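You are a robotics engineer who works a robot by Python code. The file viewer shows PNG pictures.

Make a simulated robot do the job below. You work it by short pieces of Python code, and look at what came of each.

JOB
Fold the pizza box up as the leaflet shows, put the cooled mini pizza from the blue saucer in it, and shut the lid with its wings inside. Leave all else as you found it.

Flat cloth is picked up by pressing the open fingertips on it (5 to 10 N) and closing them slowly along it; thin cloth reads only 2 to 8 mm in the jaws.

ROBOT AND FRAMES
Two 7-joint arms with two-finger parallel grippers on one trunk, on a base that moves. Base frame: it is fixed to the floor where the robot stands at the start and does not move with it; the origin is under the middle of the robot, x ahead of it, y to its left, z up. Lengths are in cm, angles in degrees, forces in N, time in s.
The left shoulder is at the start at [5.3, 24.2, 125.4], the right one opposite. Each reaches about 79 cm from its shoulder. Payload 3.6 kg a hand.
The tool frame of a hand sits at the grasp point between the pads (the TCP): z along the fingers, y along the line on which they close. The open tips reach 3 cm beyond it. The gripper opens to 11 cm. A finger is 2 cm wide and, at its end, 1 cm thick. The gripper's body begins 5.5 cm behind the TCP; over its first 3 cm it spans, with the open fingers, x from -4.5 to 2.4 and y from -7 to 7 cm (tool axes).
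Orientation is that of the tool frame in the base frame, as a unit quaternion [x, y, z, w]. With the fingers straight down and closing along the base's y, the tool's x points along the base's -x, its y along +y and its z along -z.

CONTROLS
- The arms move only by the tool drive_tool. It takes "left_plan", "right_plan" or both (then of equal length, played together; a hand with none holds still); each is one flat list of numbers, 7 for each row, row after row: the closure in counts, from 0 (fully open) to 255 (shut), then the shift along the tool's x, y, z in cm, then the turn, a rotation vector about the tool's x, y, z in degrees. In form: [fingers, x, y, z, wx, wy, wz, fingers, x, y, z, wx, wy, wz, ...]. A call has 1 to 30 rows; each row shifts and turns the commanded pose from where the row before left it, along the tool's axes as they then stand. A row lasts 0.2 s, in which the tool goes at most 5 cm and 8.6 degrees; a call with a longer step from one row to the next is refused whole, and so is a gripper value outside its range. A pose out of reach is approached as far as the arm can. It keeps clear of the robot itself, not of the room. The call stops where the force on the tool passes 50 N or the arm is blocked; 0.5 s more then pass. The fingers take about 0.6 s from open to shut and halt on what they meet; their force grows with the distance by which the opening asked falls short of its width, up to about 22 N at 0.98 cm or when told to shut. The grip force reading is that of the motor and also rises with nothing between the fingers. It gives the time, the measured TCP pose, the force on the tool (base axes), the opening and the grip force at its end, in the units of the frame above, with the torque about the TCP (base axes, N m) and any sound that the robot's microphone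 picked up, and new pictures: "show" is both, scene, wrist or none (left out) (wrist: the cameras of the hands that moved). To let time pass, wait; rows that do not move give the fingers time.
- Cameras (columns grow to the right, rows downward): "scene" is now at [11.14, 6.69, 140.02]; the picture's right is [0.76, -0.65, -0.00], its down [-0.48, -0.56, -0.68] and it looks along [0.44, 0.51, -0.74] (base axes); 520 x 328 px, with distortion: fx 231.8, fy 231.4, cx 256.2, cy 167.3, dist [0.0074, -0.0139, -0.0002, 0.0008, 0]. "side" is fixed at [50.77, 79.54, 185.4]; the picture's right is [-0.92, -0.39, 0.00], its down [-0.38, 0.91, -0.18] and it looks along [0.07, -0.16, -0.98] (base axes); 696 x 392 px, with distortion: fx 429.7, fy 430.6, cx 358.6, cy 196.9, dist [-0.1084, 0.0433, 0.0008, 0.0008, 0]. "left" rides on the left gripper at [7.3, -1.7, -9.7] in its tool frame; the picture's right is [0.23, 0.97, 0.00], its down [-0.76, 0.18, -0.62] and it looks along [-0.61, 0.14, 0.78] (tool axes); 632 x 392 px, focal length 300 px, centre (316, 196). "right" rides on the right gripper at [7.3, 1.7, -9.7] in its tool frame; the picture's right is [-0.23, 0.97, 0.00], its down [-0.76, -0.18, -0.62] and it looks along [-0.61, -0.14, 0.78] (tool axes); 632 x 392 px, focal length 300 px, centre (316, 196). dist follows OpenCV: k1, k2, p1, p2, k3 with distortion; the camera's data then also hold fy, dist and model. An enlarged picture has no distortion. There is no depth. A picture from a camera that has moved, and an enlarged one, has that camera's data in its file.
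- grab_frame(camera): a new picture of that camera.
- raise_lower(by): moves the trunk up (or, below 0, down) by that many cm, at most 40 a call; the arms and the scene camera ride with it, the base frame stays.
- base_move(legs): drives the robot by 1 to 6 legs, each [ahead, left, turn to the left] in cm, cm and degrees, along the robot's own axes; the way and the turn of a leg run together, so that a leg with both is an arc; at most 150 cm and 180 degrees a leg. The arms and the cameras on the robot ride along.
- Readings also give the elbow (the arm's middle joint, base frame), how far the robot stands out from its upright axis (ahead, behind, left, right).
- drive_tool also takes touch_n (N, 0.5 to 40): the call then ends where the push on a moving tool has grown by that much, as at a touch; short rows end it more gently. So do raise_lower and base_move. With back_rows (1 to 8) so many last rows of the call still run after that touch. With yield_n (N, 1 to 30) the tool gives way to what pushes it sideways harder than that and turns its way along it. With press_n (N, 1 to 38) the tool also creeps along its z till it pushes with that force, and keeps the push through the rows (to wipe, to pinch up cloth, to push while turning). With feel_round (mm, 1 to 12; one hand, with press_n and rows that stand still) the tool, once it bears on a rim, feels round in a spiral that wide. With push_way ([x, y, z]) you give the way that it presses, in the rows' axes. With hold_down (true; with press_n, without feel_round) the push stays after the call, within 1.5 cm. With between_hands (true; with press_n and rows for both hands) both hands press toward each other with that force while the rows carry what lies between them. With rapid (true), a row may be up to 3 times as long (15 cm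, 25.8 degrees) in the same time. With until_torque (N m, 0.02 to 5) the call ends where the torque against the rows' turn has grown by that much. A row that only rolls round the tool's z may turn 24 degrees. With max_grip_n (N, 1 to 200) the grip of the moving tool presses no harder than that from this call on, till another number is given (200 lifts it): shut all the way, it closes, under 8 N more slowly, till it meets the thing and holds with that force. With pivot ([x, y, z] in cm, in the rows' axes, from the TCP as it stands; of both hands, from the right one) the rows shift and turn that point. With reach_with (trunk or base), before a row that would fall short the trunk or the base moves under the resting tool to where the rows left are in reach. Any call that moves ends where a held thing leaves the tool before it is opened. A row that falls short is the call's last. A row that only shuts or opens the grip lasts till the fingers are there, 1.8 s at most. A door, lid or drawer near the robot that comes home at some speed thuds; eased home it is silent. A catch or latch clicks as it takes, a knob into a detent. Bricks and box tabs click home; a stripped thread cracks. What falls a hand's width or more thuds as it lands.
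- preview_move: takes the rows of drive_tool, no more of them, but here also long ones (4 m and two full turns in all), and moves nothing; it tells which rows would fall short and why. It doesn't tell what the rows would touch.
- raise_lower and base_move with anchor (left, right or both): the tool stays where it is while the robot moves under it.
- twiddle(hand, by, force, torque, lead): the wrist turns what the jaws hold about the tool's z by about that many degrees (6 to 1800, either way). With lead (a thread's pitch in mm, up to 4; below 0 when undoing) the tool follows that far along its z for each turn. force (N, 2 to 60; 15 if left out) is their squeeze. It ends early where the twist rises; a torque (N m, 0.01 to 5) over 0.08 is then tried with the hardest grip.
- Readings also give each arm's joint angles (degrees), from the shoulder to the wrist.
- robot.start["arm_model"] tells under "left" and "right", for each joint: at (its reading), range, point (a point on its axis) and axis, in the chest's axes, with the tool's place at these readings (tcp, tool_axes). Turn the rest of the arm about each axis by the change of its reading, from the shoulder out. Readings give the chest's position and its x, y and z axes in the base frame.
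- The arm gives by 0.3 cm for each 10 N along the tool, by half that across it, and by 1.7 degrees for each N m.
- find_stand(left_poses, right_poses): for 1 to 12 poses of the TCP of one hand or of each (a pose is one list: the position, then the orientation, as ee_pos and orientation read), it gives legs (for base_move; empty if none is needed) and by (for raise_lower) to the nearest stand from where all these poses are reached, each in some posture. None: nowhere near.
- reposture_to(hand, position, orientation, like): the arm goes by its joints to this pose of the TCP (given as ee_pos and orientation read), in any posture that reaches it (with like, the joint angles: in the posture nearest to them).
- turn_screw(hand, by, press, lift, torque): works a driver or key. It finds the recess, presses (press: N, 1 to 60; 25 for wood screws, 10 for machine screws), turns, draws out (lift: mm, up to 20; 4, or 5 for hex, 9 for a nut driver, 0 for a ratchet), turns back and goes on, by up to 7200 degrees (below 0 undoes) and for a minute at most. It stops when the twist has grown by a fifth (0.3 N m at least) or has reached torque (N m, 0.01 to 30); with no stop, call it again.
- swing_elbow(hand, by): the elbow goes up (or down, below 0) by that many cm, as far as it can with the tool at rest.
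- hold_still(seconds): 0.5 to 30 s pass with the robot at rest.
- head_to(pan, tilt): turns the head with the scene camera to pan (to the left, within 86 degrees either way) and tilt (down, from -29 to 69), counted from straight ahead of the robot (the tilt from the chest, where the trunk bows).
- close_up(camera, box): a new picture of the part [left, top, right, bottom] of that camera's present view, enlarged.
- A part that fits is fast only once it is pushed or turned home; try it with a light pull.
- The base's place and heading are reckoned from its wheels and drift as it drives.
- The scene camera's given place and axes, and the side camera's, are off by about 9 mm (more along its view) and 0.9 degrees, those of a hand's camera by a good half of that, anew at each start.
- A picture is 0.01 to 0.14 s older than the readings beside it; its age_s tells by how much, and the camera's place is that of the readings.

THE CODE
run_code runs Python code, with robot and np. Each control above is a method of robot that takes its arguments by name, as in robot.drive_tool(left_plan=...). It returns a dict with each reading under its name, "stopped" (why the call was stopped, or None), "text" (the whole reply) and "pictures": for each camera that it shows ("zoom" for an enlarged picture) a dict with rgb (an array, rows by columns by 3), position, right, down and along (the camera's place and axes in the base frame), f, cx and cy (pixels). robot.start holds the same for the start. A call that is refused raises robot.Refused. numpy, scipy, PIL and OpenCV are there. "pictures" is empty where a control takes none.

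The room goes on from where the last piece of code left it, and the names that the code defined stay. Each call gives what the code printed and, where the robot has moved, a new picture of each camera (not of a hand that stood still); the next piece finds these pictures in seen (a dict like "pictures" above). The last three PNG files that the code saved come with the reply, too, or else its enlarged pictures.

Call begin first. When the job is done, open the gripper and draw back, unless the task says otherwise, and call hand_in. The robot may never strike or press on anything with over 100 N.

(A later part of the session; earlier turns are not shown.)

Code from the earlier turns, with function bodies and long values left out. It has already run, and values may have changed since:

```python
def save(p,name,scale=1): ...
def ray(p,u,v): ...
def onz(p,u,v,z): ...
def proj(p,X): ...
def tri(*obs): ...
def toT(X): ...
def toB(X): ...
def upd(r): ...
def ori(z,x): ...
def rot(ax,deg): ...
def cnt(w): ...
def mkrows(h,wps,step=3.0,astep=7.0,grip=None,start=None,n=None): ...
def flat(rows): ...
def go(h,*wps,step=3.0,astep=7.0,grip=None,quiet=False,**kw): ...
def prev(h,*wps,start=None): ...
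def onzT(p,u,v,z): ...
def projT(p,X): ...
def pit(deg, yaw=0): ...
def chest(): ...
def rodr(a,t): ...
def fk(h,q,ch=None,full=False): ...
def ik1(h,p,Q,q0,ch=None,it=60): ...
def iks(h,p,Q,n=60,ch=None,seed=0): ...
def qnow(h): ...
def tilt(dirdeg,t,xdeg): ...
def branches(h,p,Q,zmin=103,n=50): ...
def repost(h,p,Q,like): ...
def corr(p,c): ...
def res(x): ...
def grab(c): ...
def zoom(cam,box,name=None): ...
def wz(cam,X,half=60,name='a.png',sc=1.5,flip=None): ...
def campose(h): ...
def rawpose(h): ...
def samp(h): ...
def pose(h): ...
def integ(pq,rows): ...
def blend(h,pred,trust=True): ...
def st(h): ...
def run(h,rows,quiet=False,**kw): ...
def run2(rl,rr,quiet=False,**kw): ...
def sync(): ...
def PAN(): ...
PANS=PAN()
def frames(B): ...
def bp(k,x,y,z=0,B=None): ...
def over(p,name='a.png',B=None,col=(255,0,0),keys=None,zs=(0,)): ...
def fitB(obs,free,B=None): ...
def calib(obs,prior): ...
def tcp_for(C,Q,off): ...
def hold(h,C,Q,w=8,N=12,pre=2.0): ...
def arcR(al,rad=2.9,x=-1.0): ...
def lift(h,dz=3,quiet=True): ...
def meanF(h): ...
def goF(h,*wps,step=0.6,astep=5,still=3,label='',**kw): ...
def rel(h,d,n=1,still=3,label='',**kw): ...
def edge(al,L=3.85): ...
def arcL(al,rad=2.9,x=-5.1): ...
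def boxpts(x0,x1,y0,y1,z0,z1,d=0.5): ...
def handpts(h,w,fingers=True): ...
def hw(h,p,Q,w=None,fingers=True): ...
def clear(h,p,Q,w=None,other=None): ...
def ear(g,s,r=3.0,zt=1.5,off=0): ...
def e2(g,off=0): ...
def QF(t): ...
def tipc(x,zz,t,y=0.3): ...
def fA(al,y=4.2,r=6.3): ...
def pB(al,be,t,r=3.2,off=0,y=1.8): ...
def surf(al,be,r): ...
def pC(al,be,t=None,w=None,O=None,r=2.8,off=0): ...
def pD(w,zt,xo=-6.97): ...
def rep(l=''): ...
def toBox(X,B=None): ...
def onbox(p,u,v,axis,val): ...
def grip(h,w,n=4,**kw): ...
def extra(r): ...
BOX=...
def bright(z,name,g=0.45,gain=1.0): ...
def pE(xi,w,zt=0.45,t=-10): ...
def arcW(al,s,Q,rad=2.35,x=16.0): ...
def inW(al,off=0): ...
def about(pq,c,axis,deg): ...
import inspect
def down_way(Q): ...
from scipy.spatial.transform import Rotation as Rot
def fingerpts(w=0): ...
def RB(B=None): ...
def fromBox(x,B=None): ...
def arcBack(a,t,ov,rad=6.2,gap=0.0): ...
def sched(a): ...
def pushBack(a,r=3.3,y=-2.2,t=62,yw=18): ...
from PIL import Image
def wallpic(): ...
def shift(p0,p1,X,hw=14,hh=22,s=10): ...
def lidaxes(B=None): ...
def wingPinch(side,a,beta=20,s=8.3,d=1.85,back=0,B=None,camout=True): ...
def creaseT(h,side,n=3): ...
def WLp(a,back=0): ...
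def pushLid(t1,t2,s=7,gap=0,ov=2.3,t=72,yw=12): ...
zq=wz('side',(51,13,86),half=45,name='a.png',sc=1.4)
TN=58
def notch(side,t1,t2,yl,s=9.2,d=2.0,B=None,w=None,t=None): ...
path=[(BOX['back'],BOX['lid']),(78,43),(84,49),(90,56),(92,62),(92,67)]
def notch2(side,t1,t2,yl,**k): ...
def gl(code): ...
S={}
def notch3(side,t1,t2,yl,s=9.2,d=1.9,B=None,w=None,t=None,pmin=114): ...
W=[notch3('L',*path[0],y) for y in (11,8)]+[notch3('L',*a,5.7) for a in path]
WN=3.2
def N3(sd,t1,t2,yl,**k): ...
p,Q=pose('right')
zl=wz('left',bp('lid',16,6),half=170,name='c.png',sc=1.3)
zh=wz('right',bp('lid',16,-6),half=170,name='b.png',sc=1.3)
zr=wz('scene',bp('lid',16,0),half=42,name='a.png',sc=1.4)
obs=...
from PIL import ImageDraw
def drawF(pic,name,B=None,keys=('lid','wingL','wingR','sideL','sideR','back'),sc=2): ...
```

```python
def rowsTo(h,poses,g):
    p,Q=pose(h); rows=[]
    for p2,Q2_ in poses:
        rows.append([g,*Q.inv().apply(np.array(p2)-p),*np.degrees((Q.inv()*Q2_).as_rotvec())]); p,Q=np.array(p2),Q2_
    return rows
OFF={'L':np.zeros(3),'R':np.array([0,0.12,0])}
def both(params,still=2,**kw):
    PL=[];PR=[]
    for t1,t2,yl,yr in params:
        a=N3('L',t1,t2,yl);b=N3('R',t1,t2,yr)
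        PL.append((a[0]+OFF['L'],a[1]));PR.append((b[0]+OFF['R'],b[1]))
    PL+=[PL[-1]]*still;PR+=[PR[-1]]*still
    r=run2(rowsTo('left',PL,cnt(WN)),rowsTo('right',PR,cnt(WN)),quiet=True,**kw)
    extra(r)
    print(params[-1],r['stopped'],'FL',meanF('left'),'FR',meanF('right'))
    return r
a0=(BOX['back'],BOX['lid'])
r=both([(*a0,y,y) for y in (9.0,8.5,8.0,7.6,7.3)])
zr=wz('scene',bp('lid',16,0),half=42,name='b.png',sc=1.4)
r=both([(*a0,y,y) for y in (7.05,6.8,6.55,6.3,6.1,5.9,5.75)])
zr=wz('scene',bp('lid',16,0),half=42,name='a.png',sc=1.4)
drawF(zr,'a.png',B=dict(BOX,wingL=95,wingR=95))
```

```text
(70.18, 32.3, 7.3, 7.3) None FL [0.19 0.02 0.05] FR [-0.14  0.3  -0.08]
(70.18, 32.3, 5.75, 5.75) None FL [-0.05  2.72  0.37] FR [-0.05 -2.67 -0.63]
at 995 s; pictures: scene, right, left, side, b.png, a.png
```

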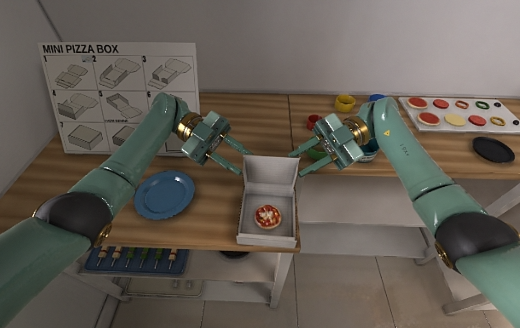

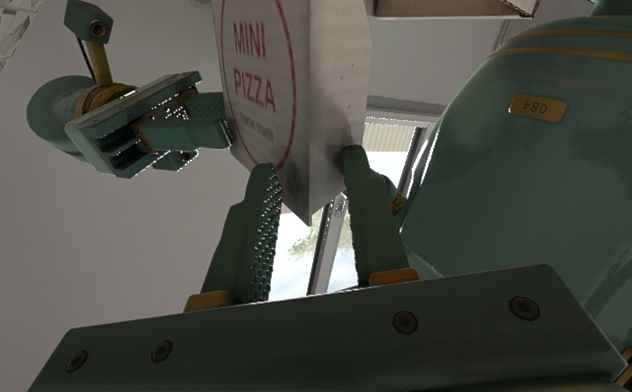

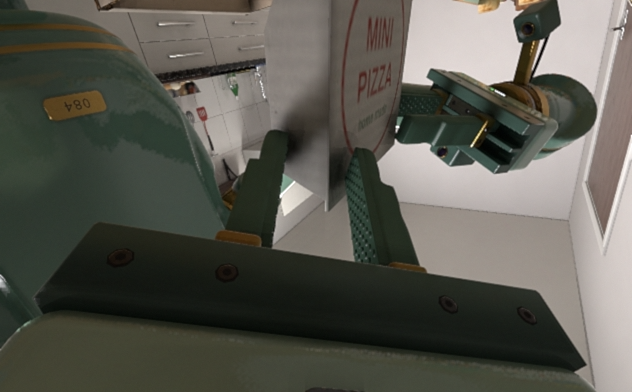

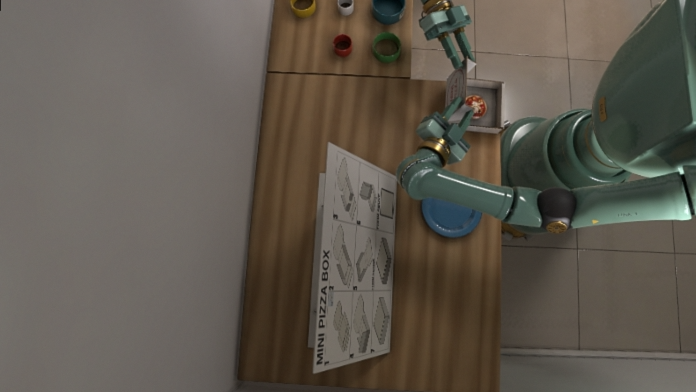

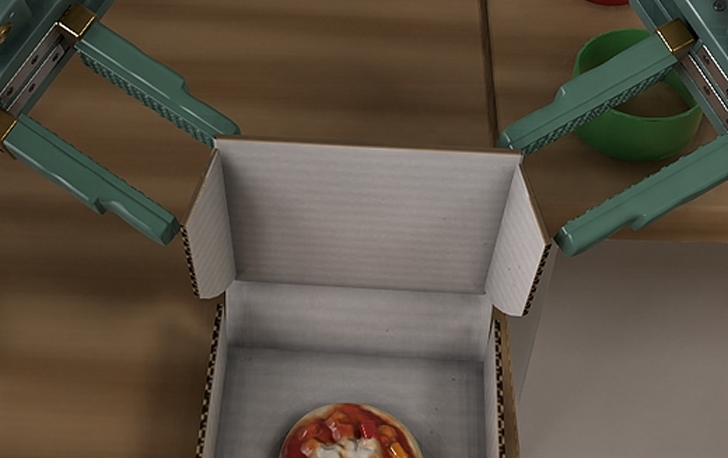

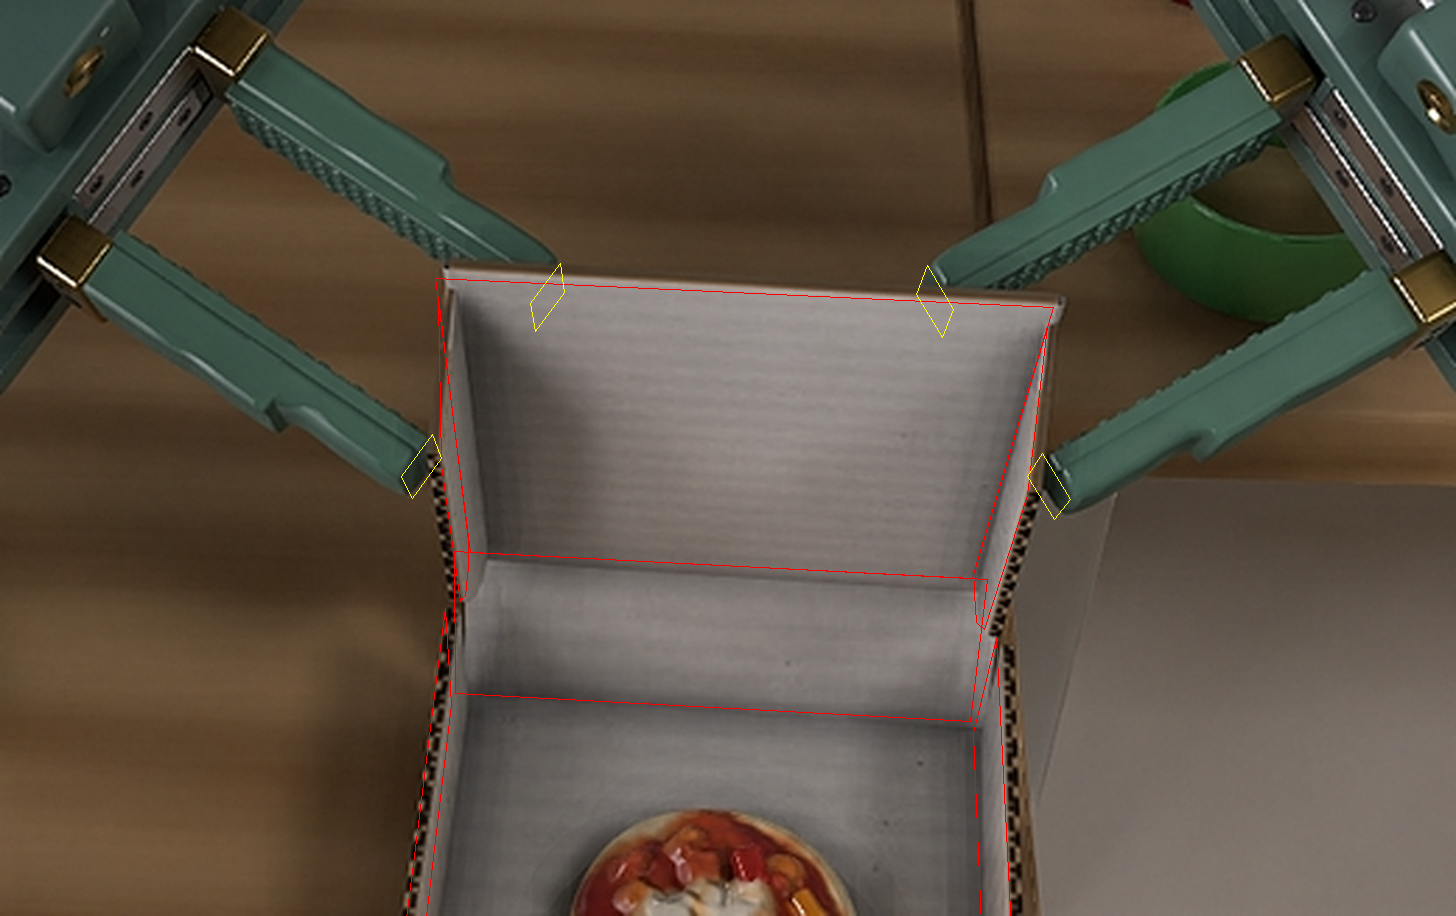

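```python
obs=[(zr,'lid',(22.8,5.75,-0.15),(222.5,135.5)),(zr,'lid',(22.8,-5.75,-0.15),(531,151)),(zr,'wingL',(20.95,8.75,-0.15),(216.5,227.5)),(zr,'wingR',(20.95,-8.75,-0.15),(517,247.5)),(zr,'wingL',(14.6,8.75,-0.15),(226,300)),(zr,'wingR',(14.6,-8.75,-0.15),(497.5,316)),(zr,'sideL',(6.27,10,-0.15),(226,306)),(zr,'sideR',(6.27,-10,-0.15),(504,323)),(zr,'base',(6.6,-6.15),(491,364))]
Bt=fitB(obs,['u','v','yaw','lid','wingR','wingL'],B=dict(BOX,wingL=90,wingR=95))
st('left');st('right')
```

```text
{'u': 48.08, 'v': 13.57, 'yaw': -2.3, 'lid': 31.53, 'wingR': 98.11, 'wingL': 91.57} res [ 1. -3.  1. -1. -0.  3.  1.  0.  0.  0. -1.  1. -3. -1.  2. -0. -0.  0.]
l t=995.1 p=[55.32 20.95 93.64] cmd=[55.2  20.94 93.91] z=[-0.5  -0.83 -0.23] x=[ 0.45 -0.02 -0.89] F=[-0.03  2.15  1.1 ] w=3.19 gf=1.2 
r t=995.1 p=[54.82  6.02 94.12] cmd=[54.75  6.13 94.03] z=[-0.45  0.86 -0.24] x=[ 0.45 -0.02 -0.89] F=[ 0.03 -2.15 -0.4 ] w=3.24 gf=1.2
at 995 s; pictures: none, as the robot has not moved
```

```python
def interp_path(P,n):
    P=np.array(P,float); L=np.r_[0,np.cumsum(np.abs(np.diff(P[:,0]+P[:,1]))+1e-3)]
    return [tuple(np.round([np.interp(t,L,P[:,k]) for k in range(P.shape[1])],3)) for t in np.linspace(0,L[-1],n+1)[1:]]
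r=both(interp_path([(*a0,5.75,5.75),(76,38,5.66,5.75),(81,44,5.6,5.77),(84,48,5.56,5.8)],16))
zr=wz('scene',fromBox([2,0,6]),half=42,name='a.png',sc=1.4)
drawF(zr,'a.png',B=dict(BOX,v=13.45,back=84,lid=48,wingL=95,wingR=98))
zl=wz('left',fromBox([4,6.2,4.5]),half=110,name='c.png',sc=1.3)
zh=wz('right',fromBox([4,-6.2,4.5]),half=110,name='b.png',sc=1.3)
```

```text
(np.float64(84.0), np.float64(48.0), np.float64(5.56), np.float64(5.8)) None FL [-0.33  2.8  -0.44] FR [ 0.22 -2.9   0.47]
at 999 s; pictures: scene, right, left, side, a.png, c.png, b.png
```

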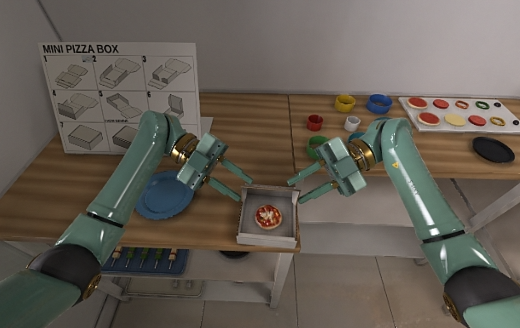

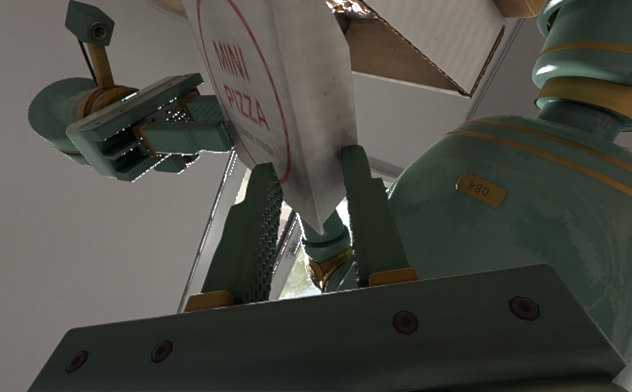

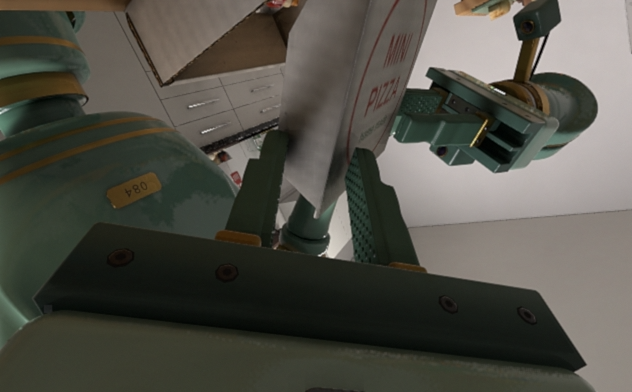

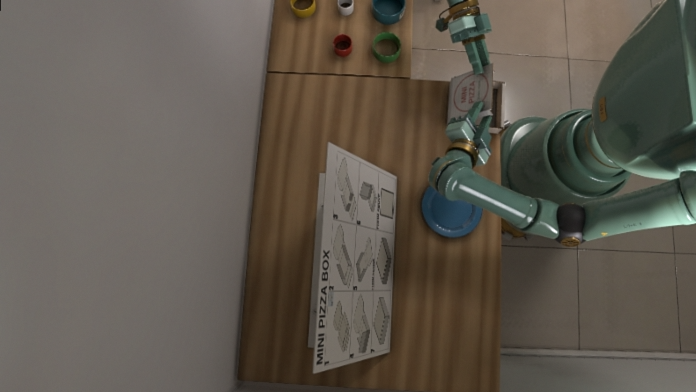

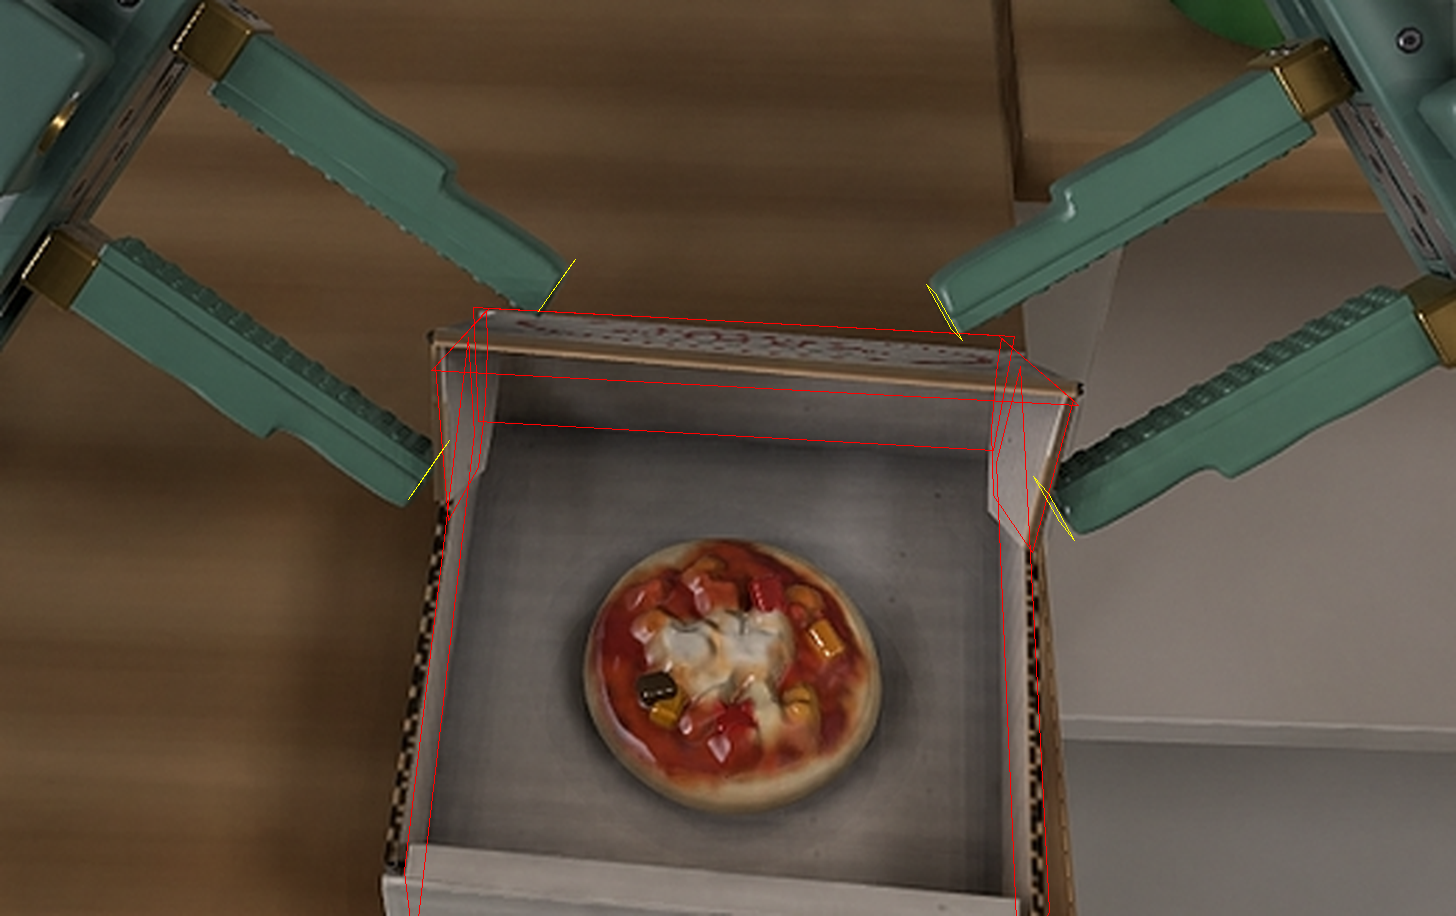

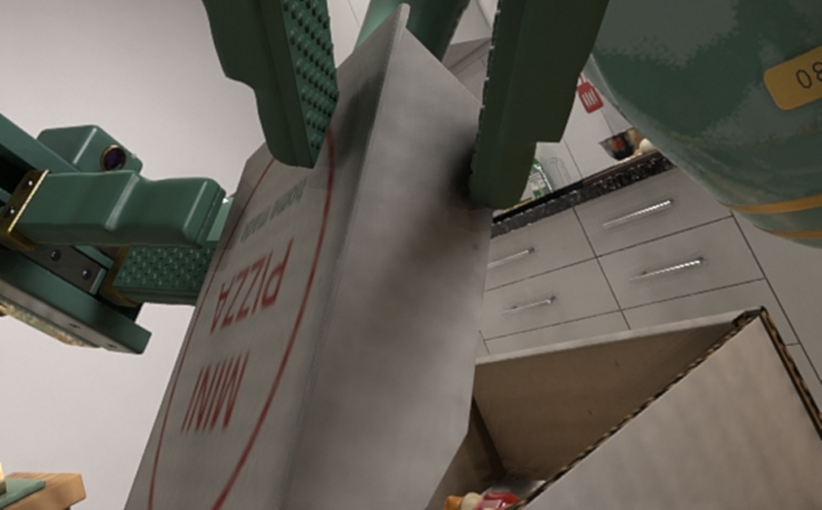

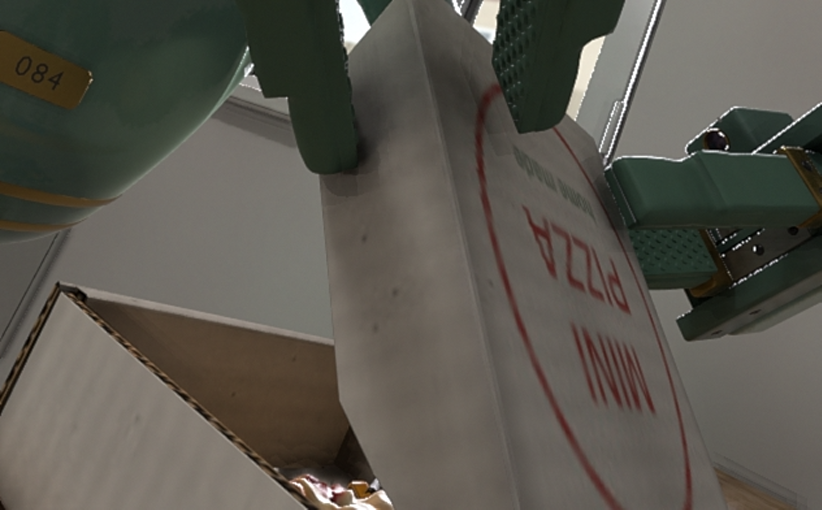

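```python
r=both(interp_path([(84,48,5.56,5.8),(88,54,5.5,5.82),(90,58,5.47,5.84)],12))
zr=wz('scene',fromBox([2,0,5]),half=42,name='a.png',sc=1.8)
zl=wz('left',fromBox([3,6.2,4.5]),half=110,name='c.png',sc=1.3)
zh=wz('right',fromBox([3,-6.2,4.5]),half=110,name='b.png',sc=1.3)
```

```text
(np.float64(90.0), np.float64(58.0), np.float64(5.47), np.float64(5.84)) None FL [-0.08  2.47 -0.34] FR [ 0.69 -2.29  0.87]
at 1002 s; pictures: scene, right, left, side, a.png, c.png, b.png
```

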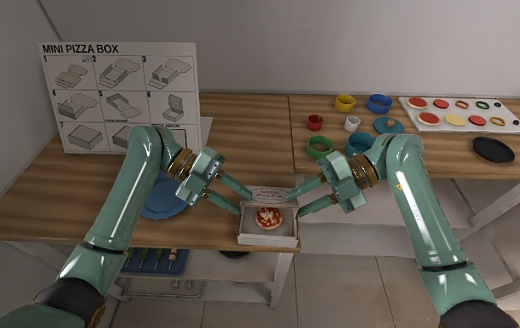

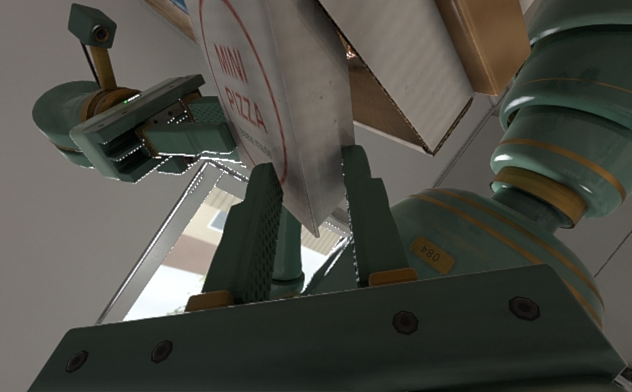

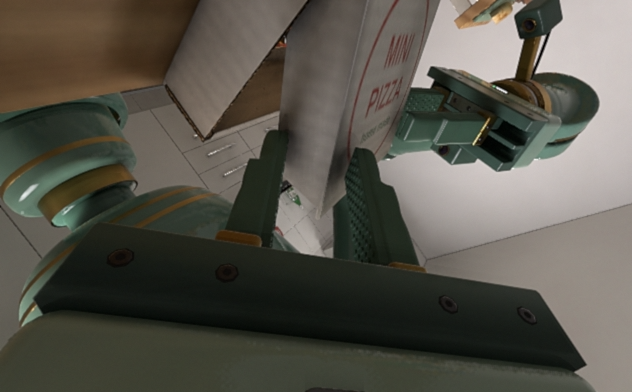

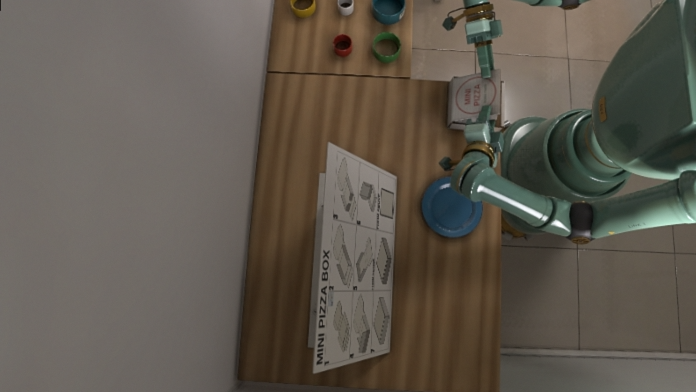

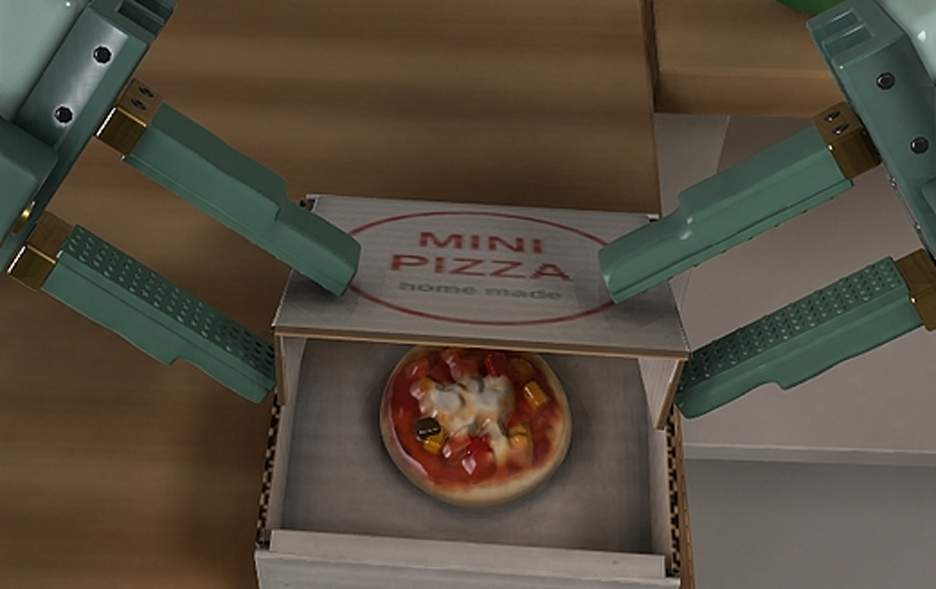

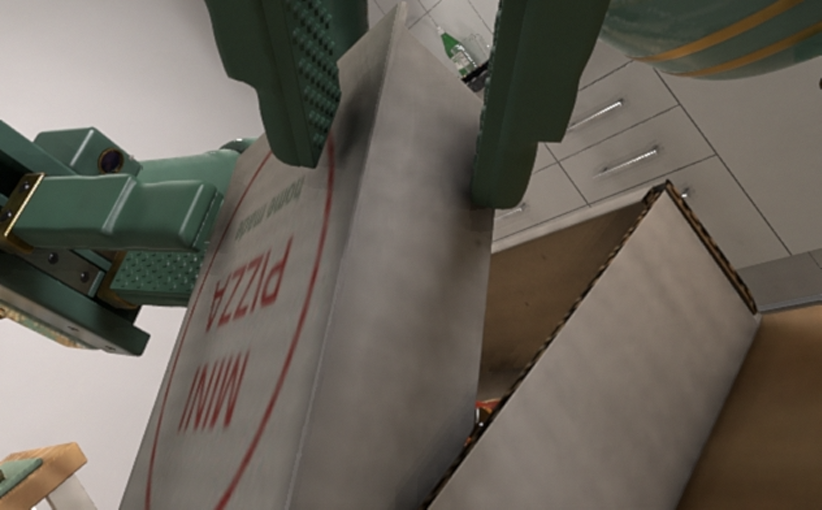

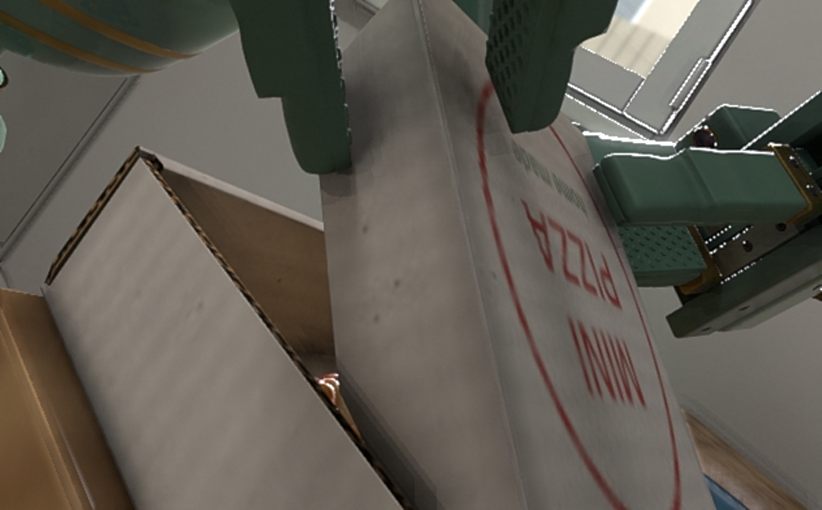

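```python
r=both(interp_path([(90,58,5.47,5.84),(91.5,63,5.47,5.86),(92,68,5.5,5.88)],10))
zr=wz('scene',fromBox([1,0,5]),half=42,name='a.png',sc=1.8)
zl=wz('left',fromBox([2,6.2,4.5]),half=110,name='c.png',sc=1.3)
zh=wz('right',fromBox([2,-6.2,4.5]),half=110,name='b.png',sc=1.3)
```

```text
(np.float64(92.0), np.float64(68.0), np.float64(5.5), np.float64(5.88)) None FL [-0.88  2.07  0.22] FR [ 0.45 -2.6   0.42]
at 1004 s; pictures: scene, right, left, side, a.png, c.png, b.png
```

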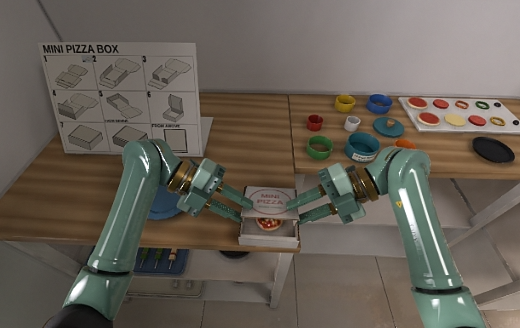

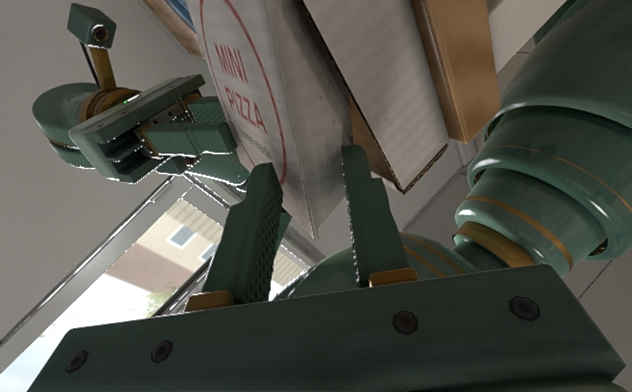

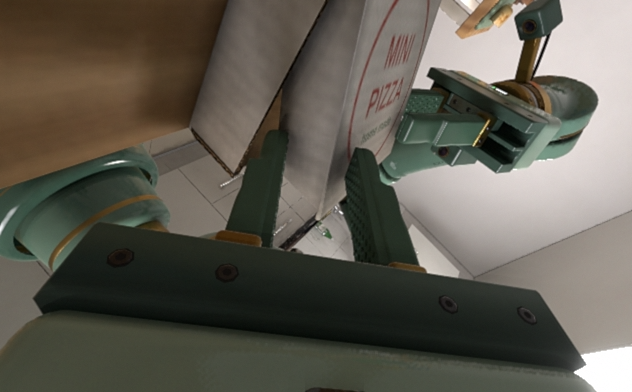

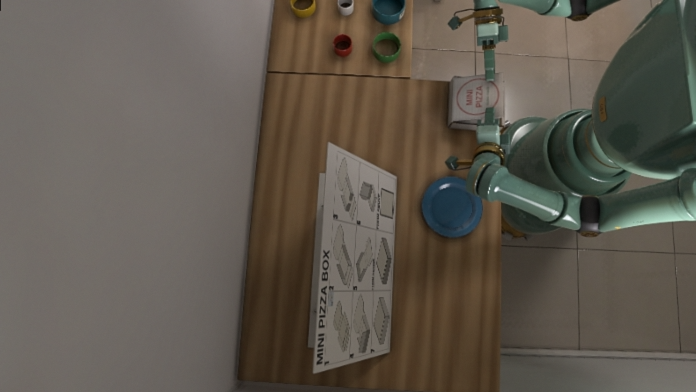

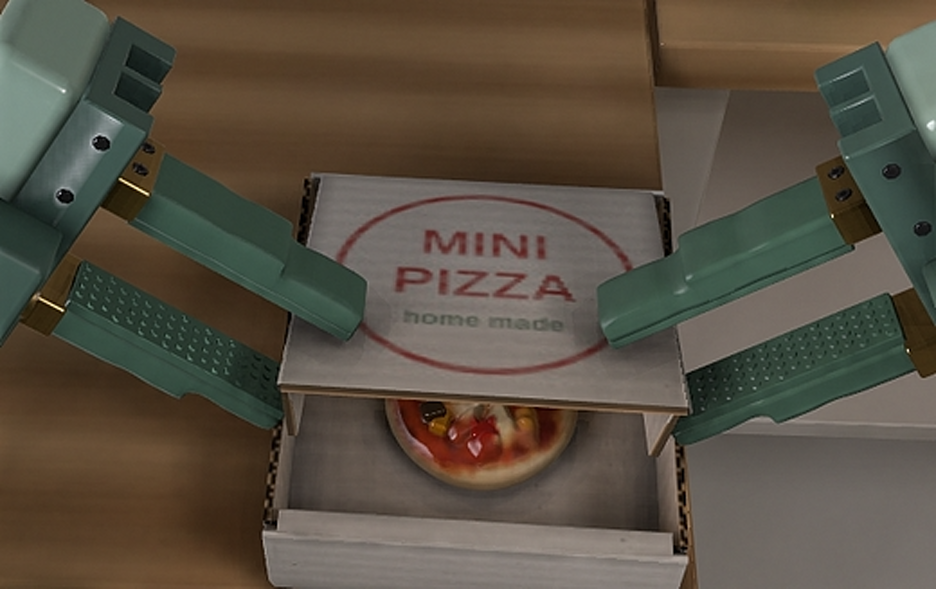

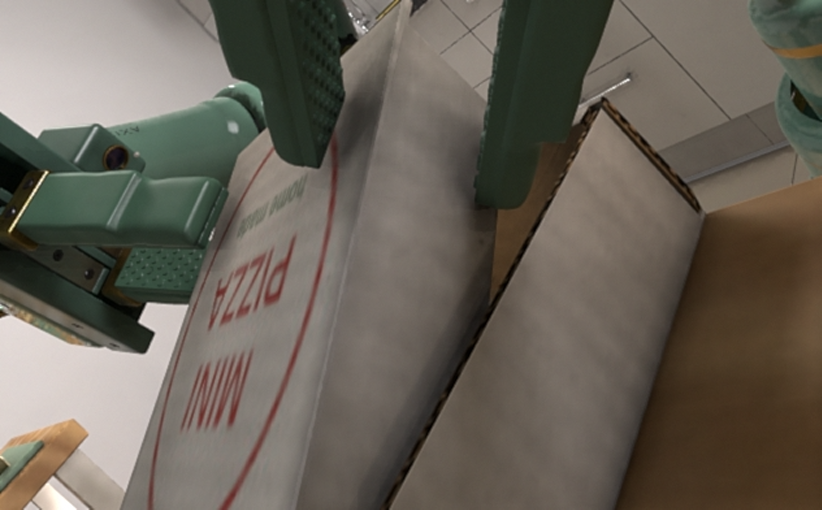

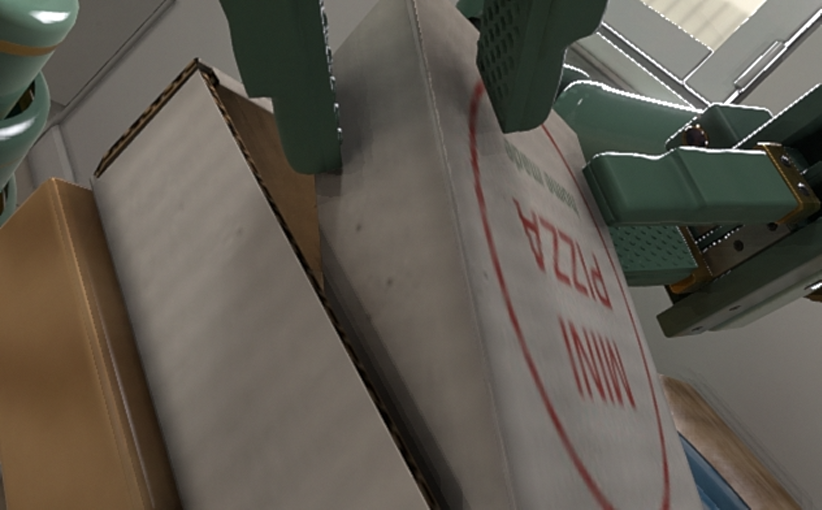

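```python
r=both([(92,68,5.5+d,5.88+d) for d in (0.2,0.4,0.6,0.8,1.0,1.15)],still=3)
zr=wz('scene',fromBox([1,0,5]),half=42,name='a.png',sc=1.8)
zl=wz('left',fromBox([2,6.2,4.5]),half=110,name='c.png',sc=1.3)
zh=wz('right',fromBox([2,-6.2,4.5]),half=110,name='b.png',sc=1.3)
```

```text
(92, 68, 6.65, 7.029999999999999) None FL [-0.08 -0.25  0.49] FR [-0.24  0.05  0.29]
at 1006 s; pictures: scene, right, left, side, a.png, c.png, b.png
```

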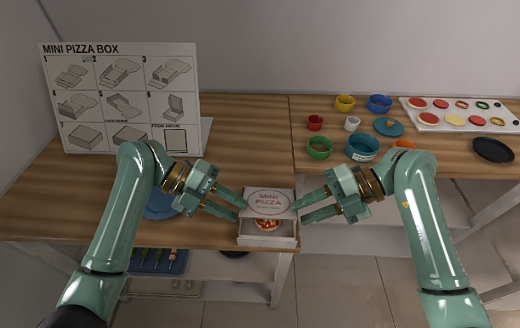

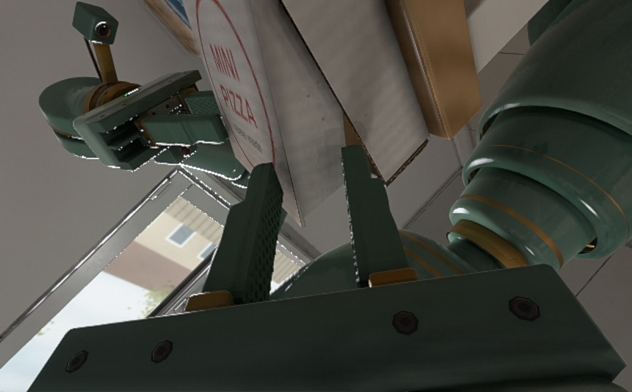

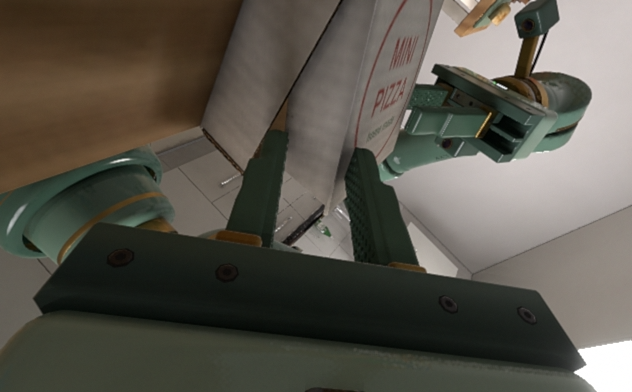

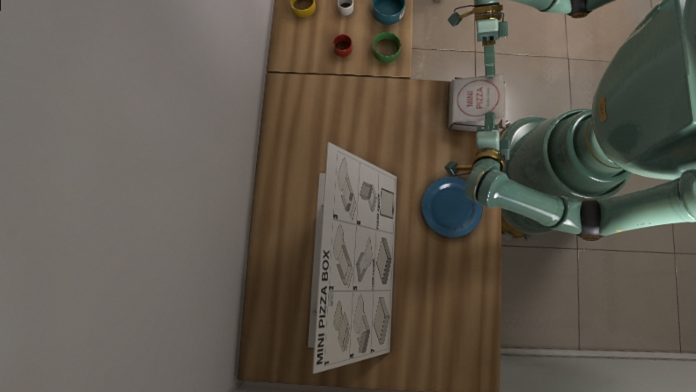

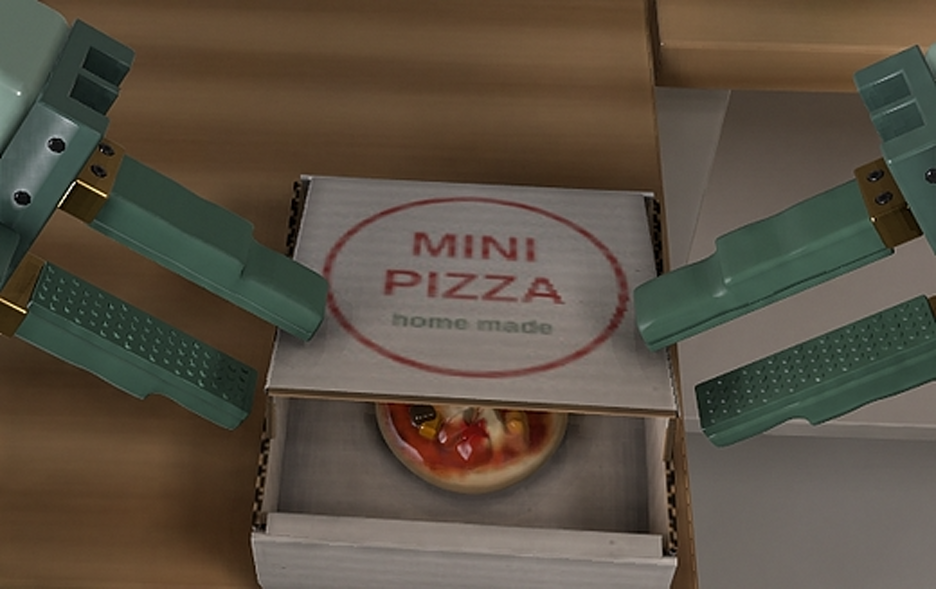

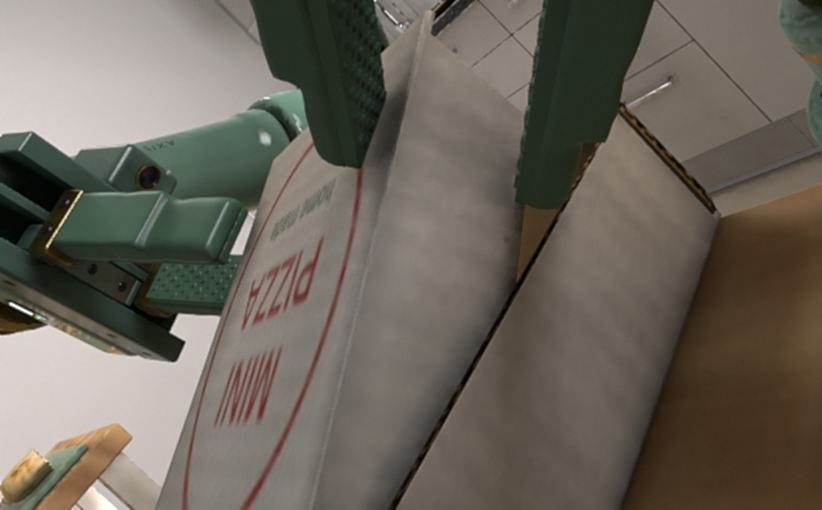

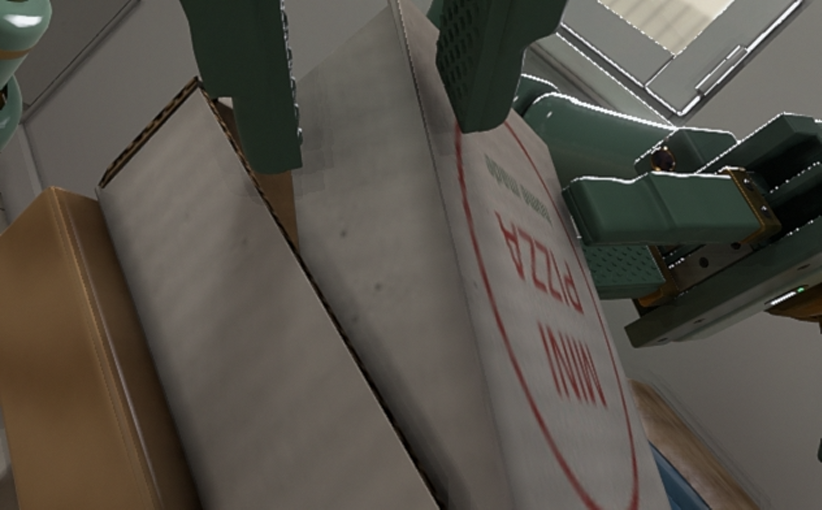

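```python
obs=[(zr,'lid',(22.8,5.75,-0.15),(266,389)),(zr,'lid',(22.8,-5.75,-0.15),(677,415)),(zr,'lid',(10.6,5.75,-0.3),(308,176)),(zr,'lid',(10.6,-5.75,-0.3),(645,193)),(zr,'sideL',(6.27,10,-0.15),(299,181)),(zr,'sideR',(6.27,-10,-0.15),(655,198)),(zr,'sideL',(-6.43,10,-0.15),(256,527)),(zr,'sideR',(-6.43,-10,-0.15),(673,553)),
(zl,'sideL',(-6.43,10,-0.15),(617,103)),(zl,'lid',(22.8,5.75,-0.15),(429,11)),(zh,'sideR',(-6.43,-10,-0.15),(202,84))]
B2=fitB(obs,['u','v','yaw','back','lid'],B=dict(BOX,back=92,lid=66,wingL=89,wingR=89))
for h,sg in (('left',1),('right',-1)):
    p,Q=rawpose(h)[:2]
    for s_ in (-1,1): print(h,[toBox(p+Q.apply((x,s_*WN/2,3)),B2).round(2) for x in (-1,1)])
drawF(zr,'a.png',B=B2,sc=1)
```

```text
{'u': 47.92, 'v': 13.62, 'yaw': -1.73, 'back': 93.83, 'lid': 62.57} res [-0.  3.  0.  2.  2. -7. -3. -6. -5. -1.  3.  2. -5. -2.  4. -1. -3.  4.
  0. -8. -1. -7.]
left [array([-3.49,  6.63,  5.61]), array([-1.61,  6.63,  4.92])]
left [array([-2.55,  4.94,  8.16]), array([-0.68,  4.95,  7.47])]
right [array([-2.54, -5.18,  8.35]), array([-0.66, -5.17,  7.67])]
right [array([-3.46, -6.87,  5.79]), array([-1.58, -6.86,  5.11])]
at 1006 s; pictures: a.png
```

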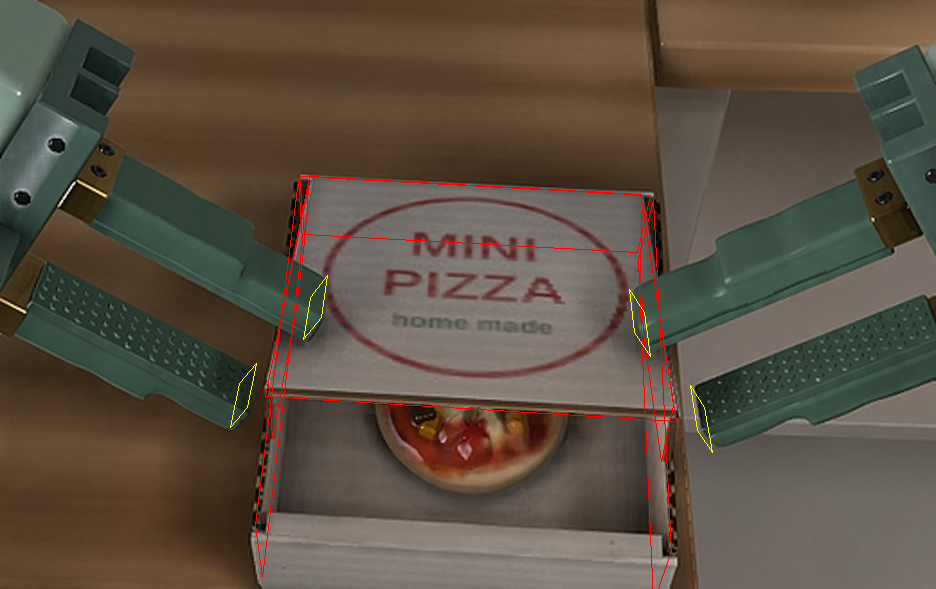

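```python
r=both(interp_path([(92,68,6.65,7.03),(92,70,6.85,7.05),(90.5,78,6.85,7.05),(89,87,6.85,7.05)],16),still=3,touch_n=8)
zr=wz('scene',fromBox([0,0,4]),half=42,name='a.png',sc=1.8)
zl=wz('left',fromBox([-3,6.2,4.5]),half=110,name='c.png',sc=1.3)
zh=wz('right',fromBox([-3,-6.2,4.5]),half=110,name='b.png',sc=1.3)
```

```text
(np.float64(89.0), np.float64(87.0), np.float64(6.85), np.float64(7.05)) None FL [-0.17 -0.21  1.3 ] FR [ 0.13 -0.17 -0.39]
at 1010 s; pictures: scene, right, left, side, a.png, c.png, b.png
```

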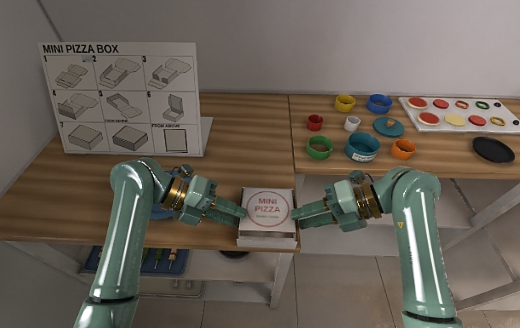

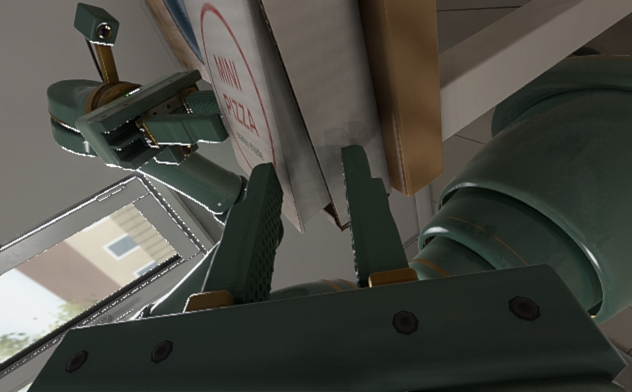

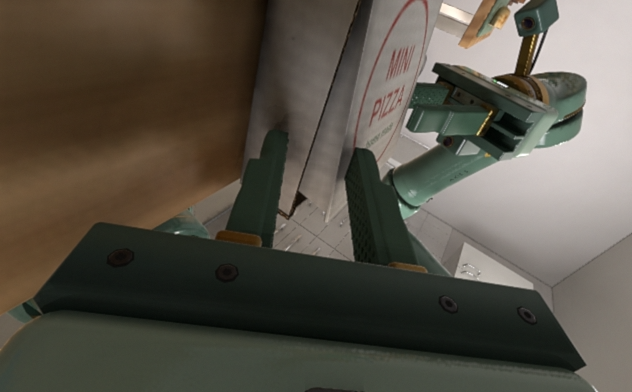

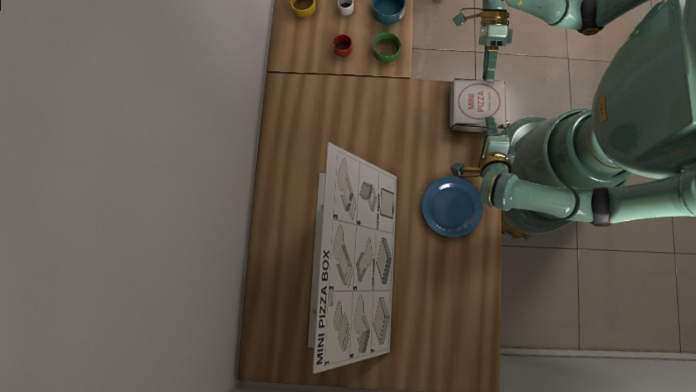

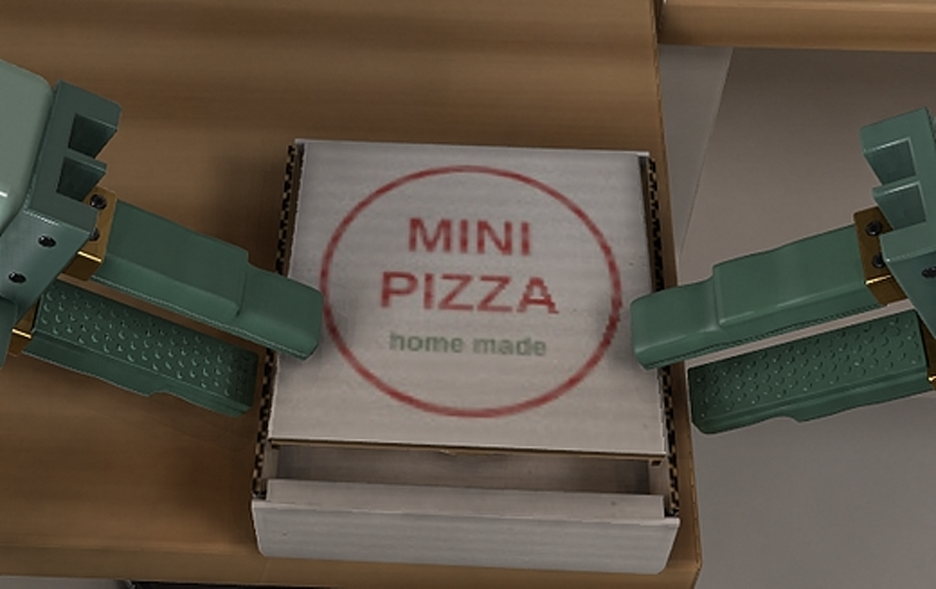

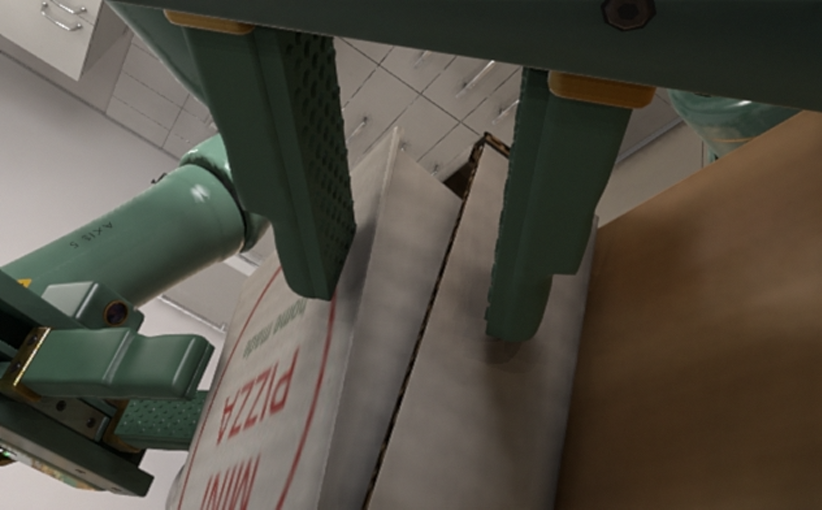

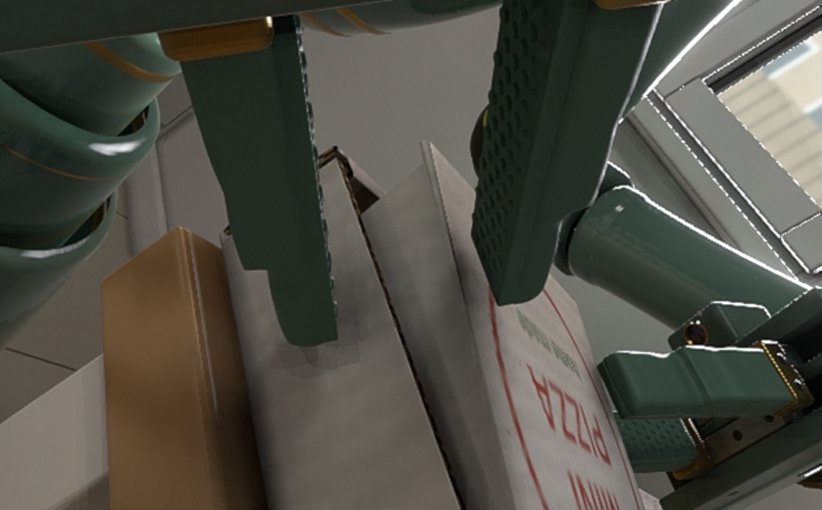

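```python
BOX.update(u=47.9,v=13.68,yaw=-1.7,back=92,lid=79,wingL=89,wingR=89)
sync()
p,Q=pose('right')
go('right',(p+[0,-2.5,1.5],Q),(p+[0,-4,6],Q),step=1.0,quiet=True)
QRp=tilt(90+BOX['yaw'],30,-90+BOX['yaw']); CP=fromBox([-3.2,-0.3,4.3]); pP=tcp_for(CP,QRp,(1,0,3))
print(clear('right',pP,QRp,0),clear('right',pP+[0,0,4],QRp,0))
prev('right',(pP+[0,-3,7],QRp),(pP,QRp))
go('right',(pP+[0,-3,7],QRp,255),step=1.5,astep=6,quiet=True)
go('right',(pP+[0,0,2.6],QRp),step=0.8,touch_n=4)
zr=wz('scene',fromBox([0,0,4]),half=42,name='a.png',sc=1.8)
zh=wz('right',fromBox([-4.5,-5,4.5]),half=110,name='b.png',sc=1.3)
```

```text
(3.2, 90.5) (4.3, 94.5)
every row is in reach
r t=1018.5 p=[44.7  12.74 90.3 ] cmd=[44.68 12.81 90.32] z=[ 0.02  0.5  -0.87] x=[-0.03 -0.87 -0.5 ] F=[0.26 0.12 0.2 ] w=0.0 gf=17.3
at 1019 s; pictures: scene, right, side, a.png, b.png
```

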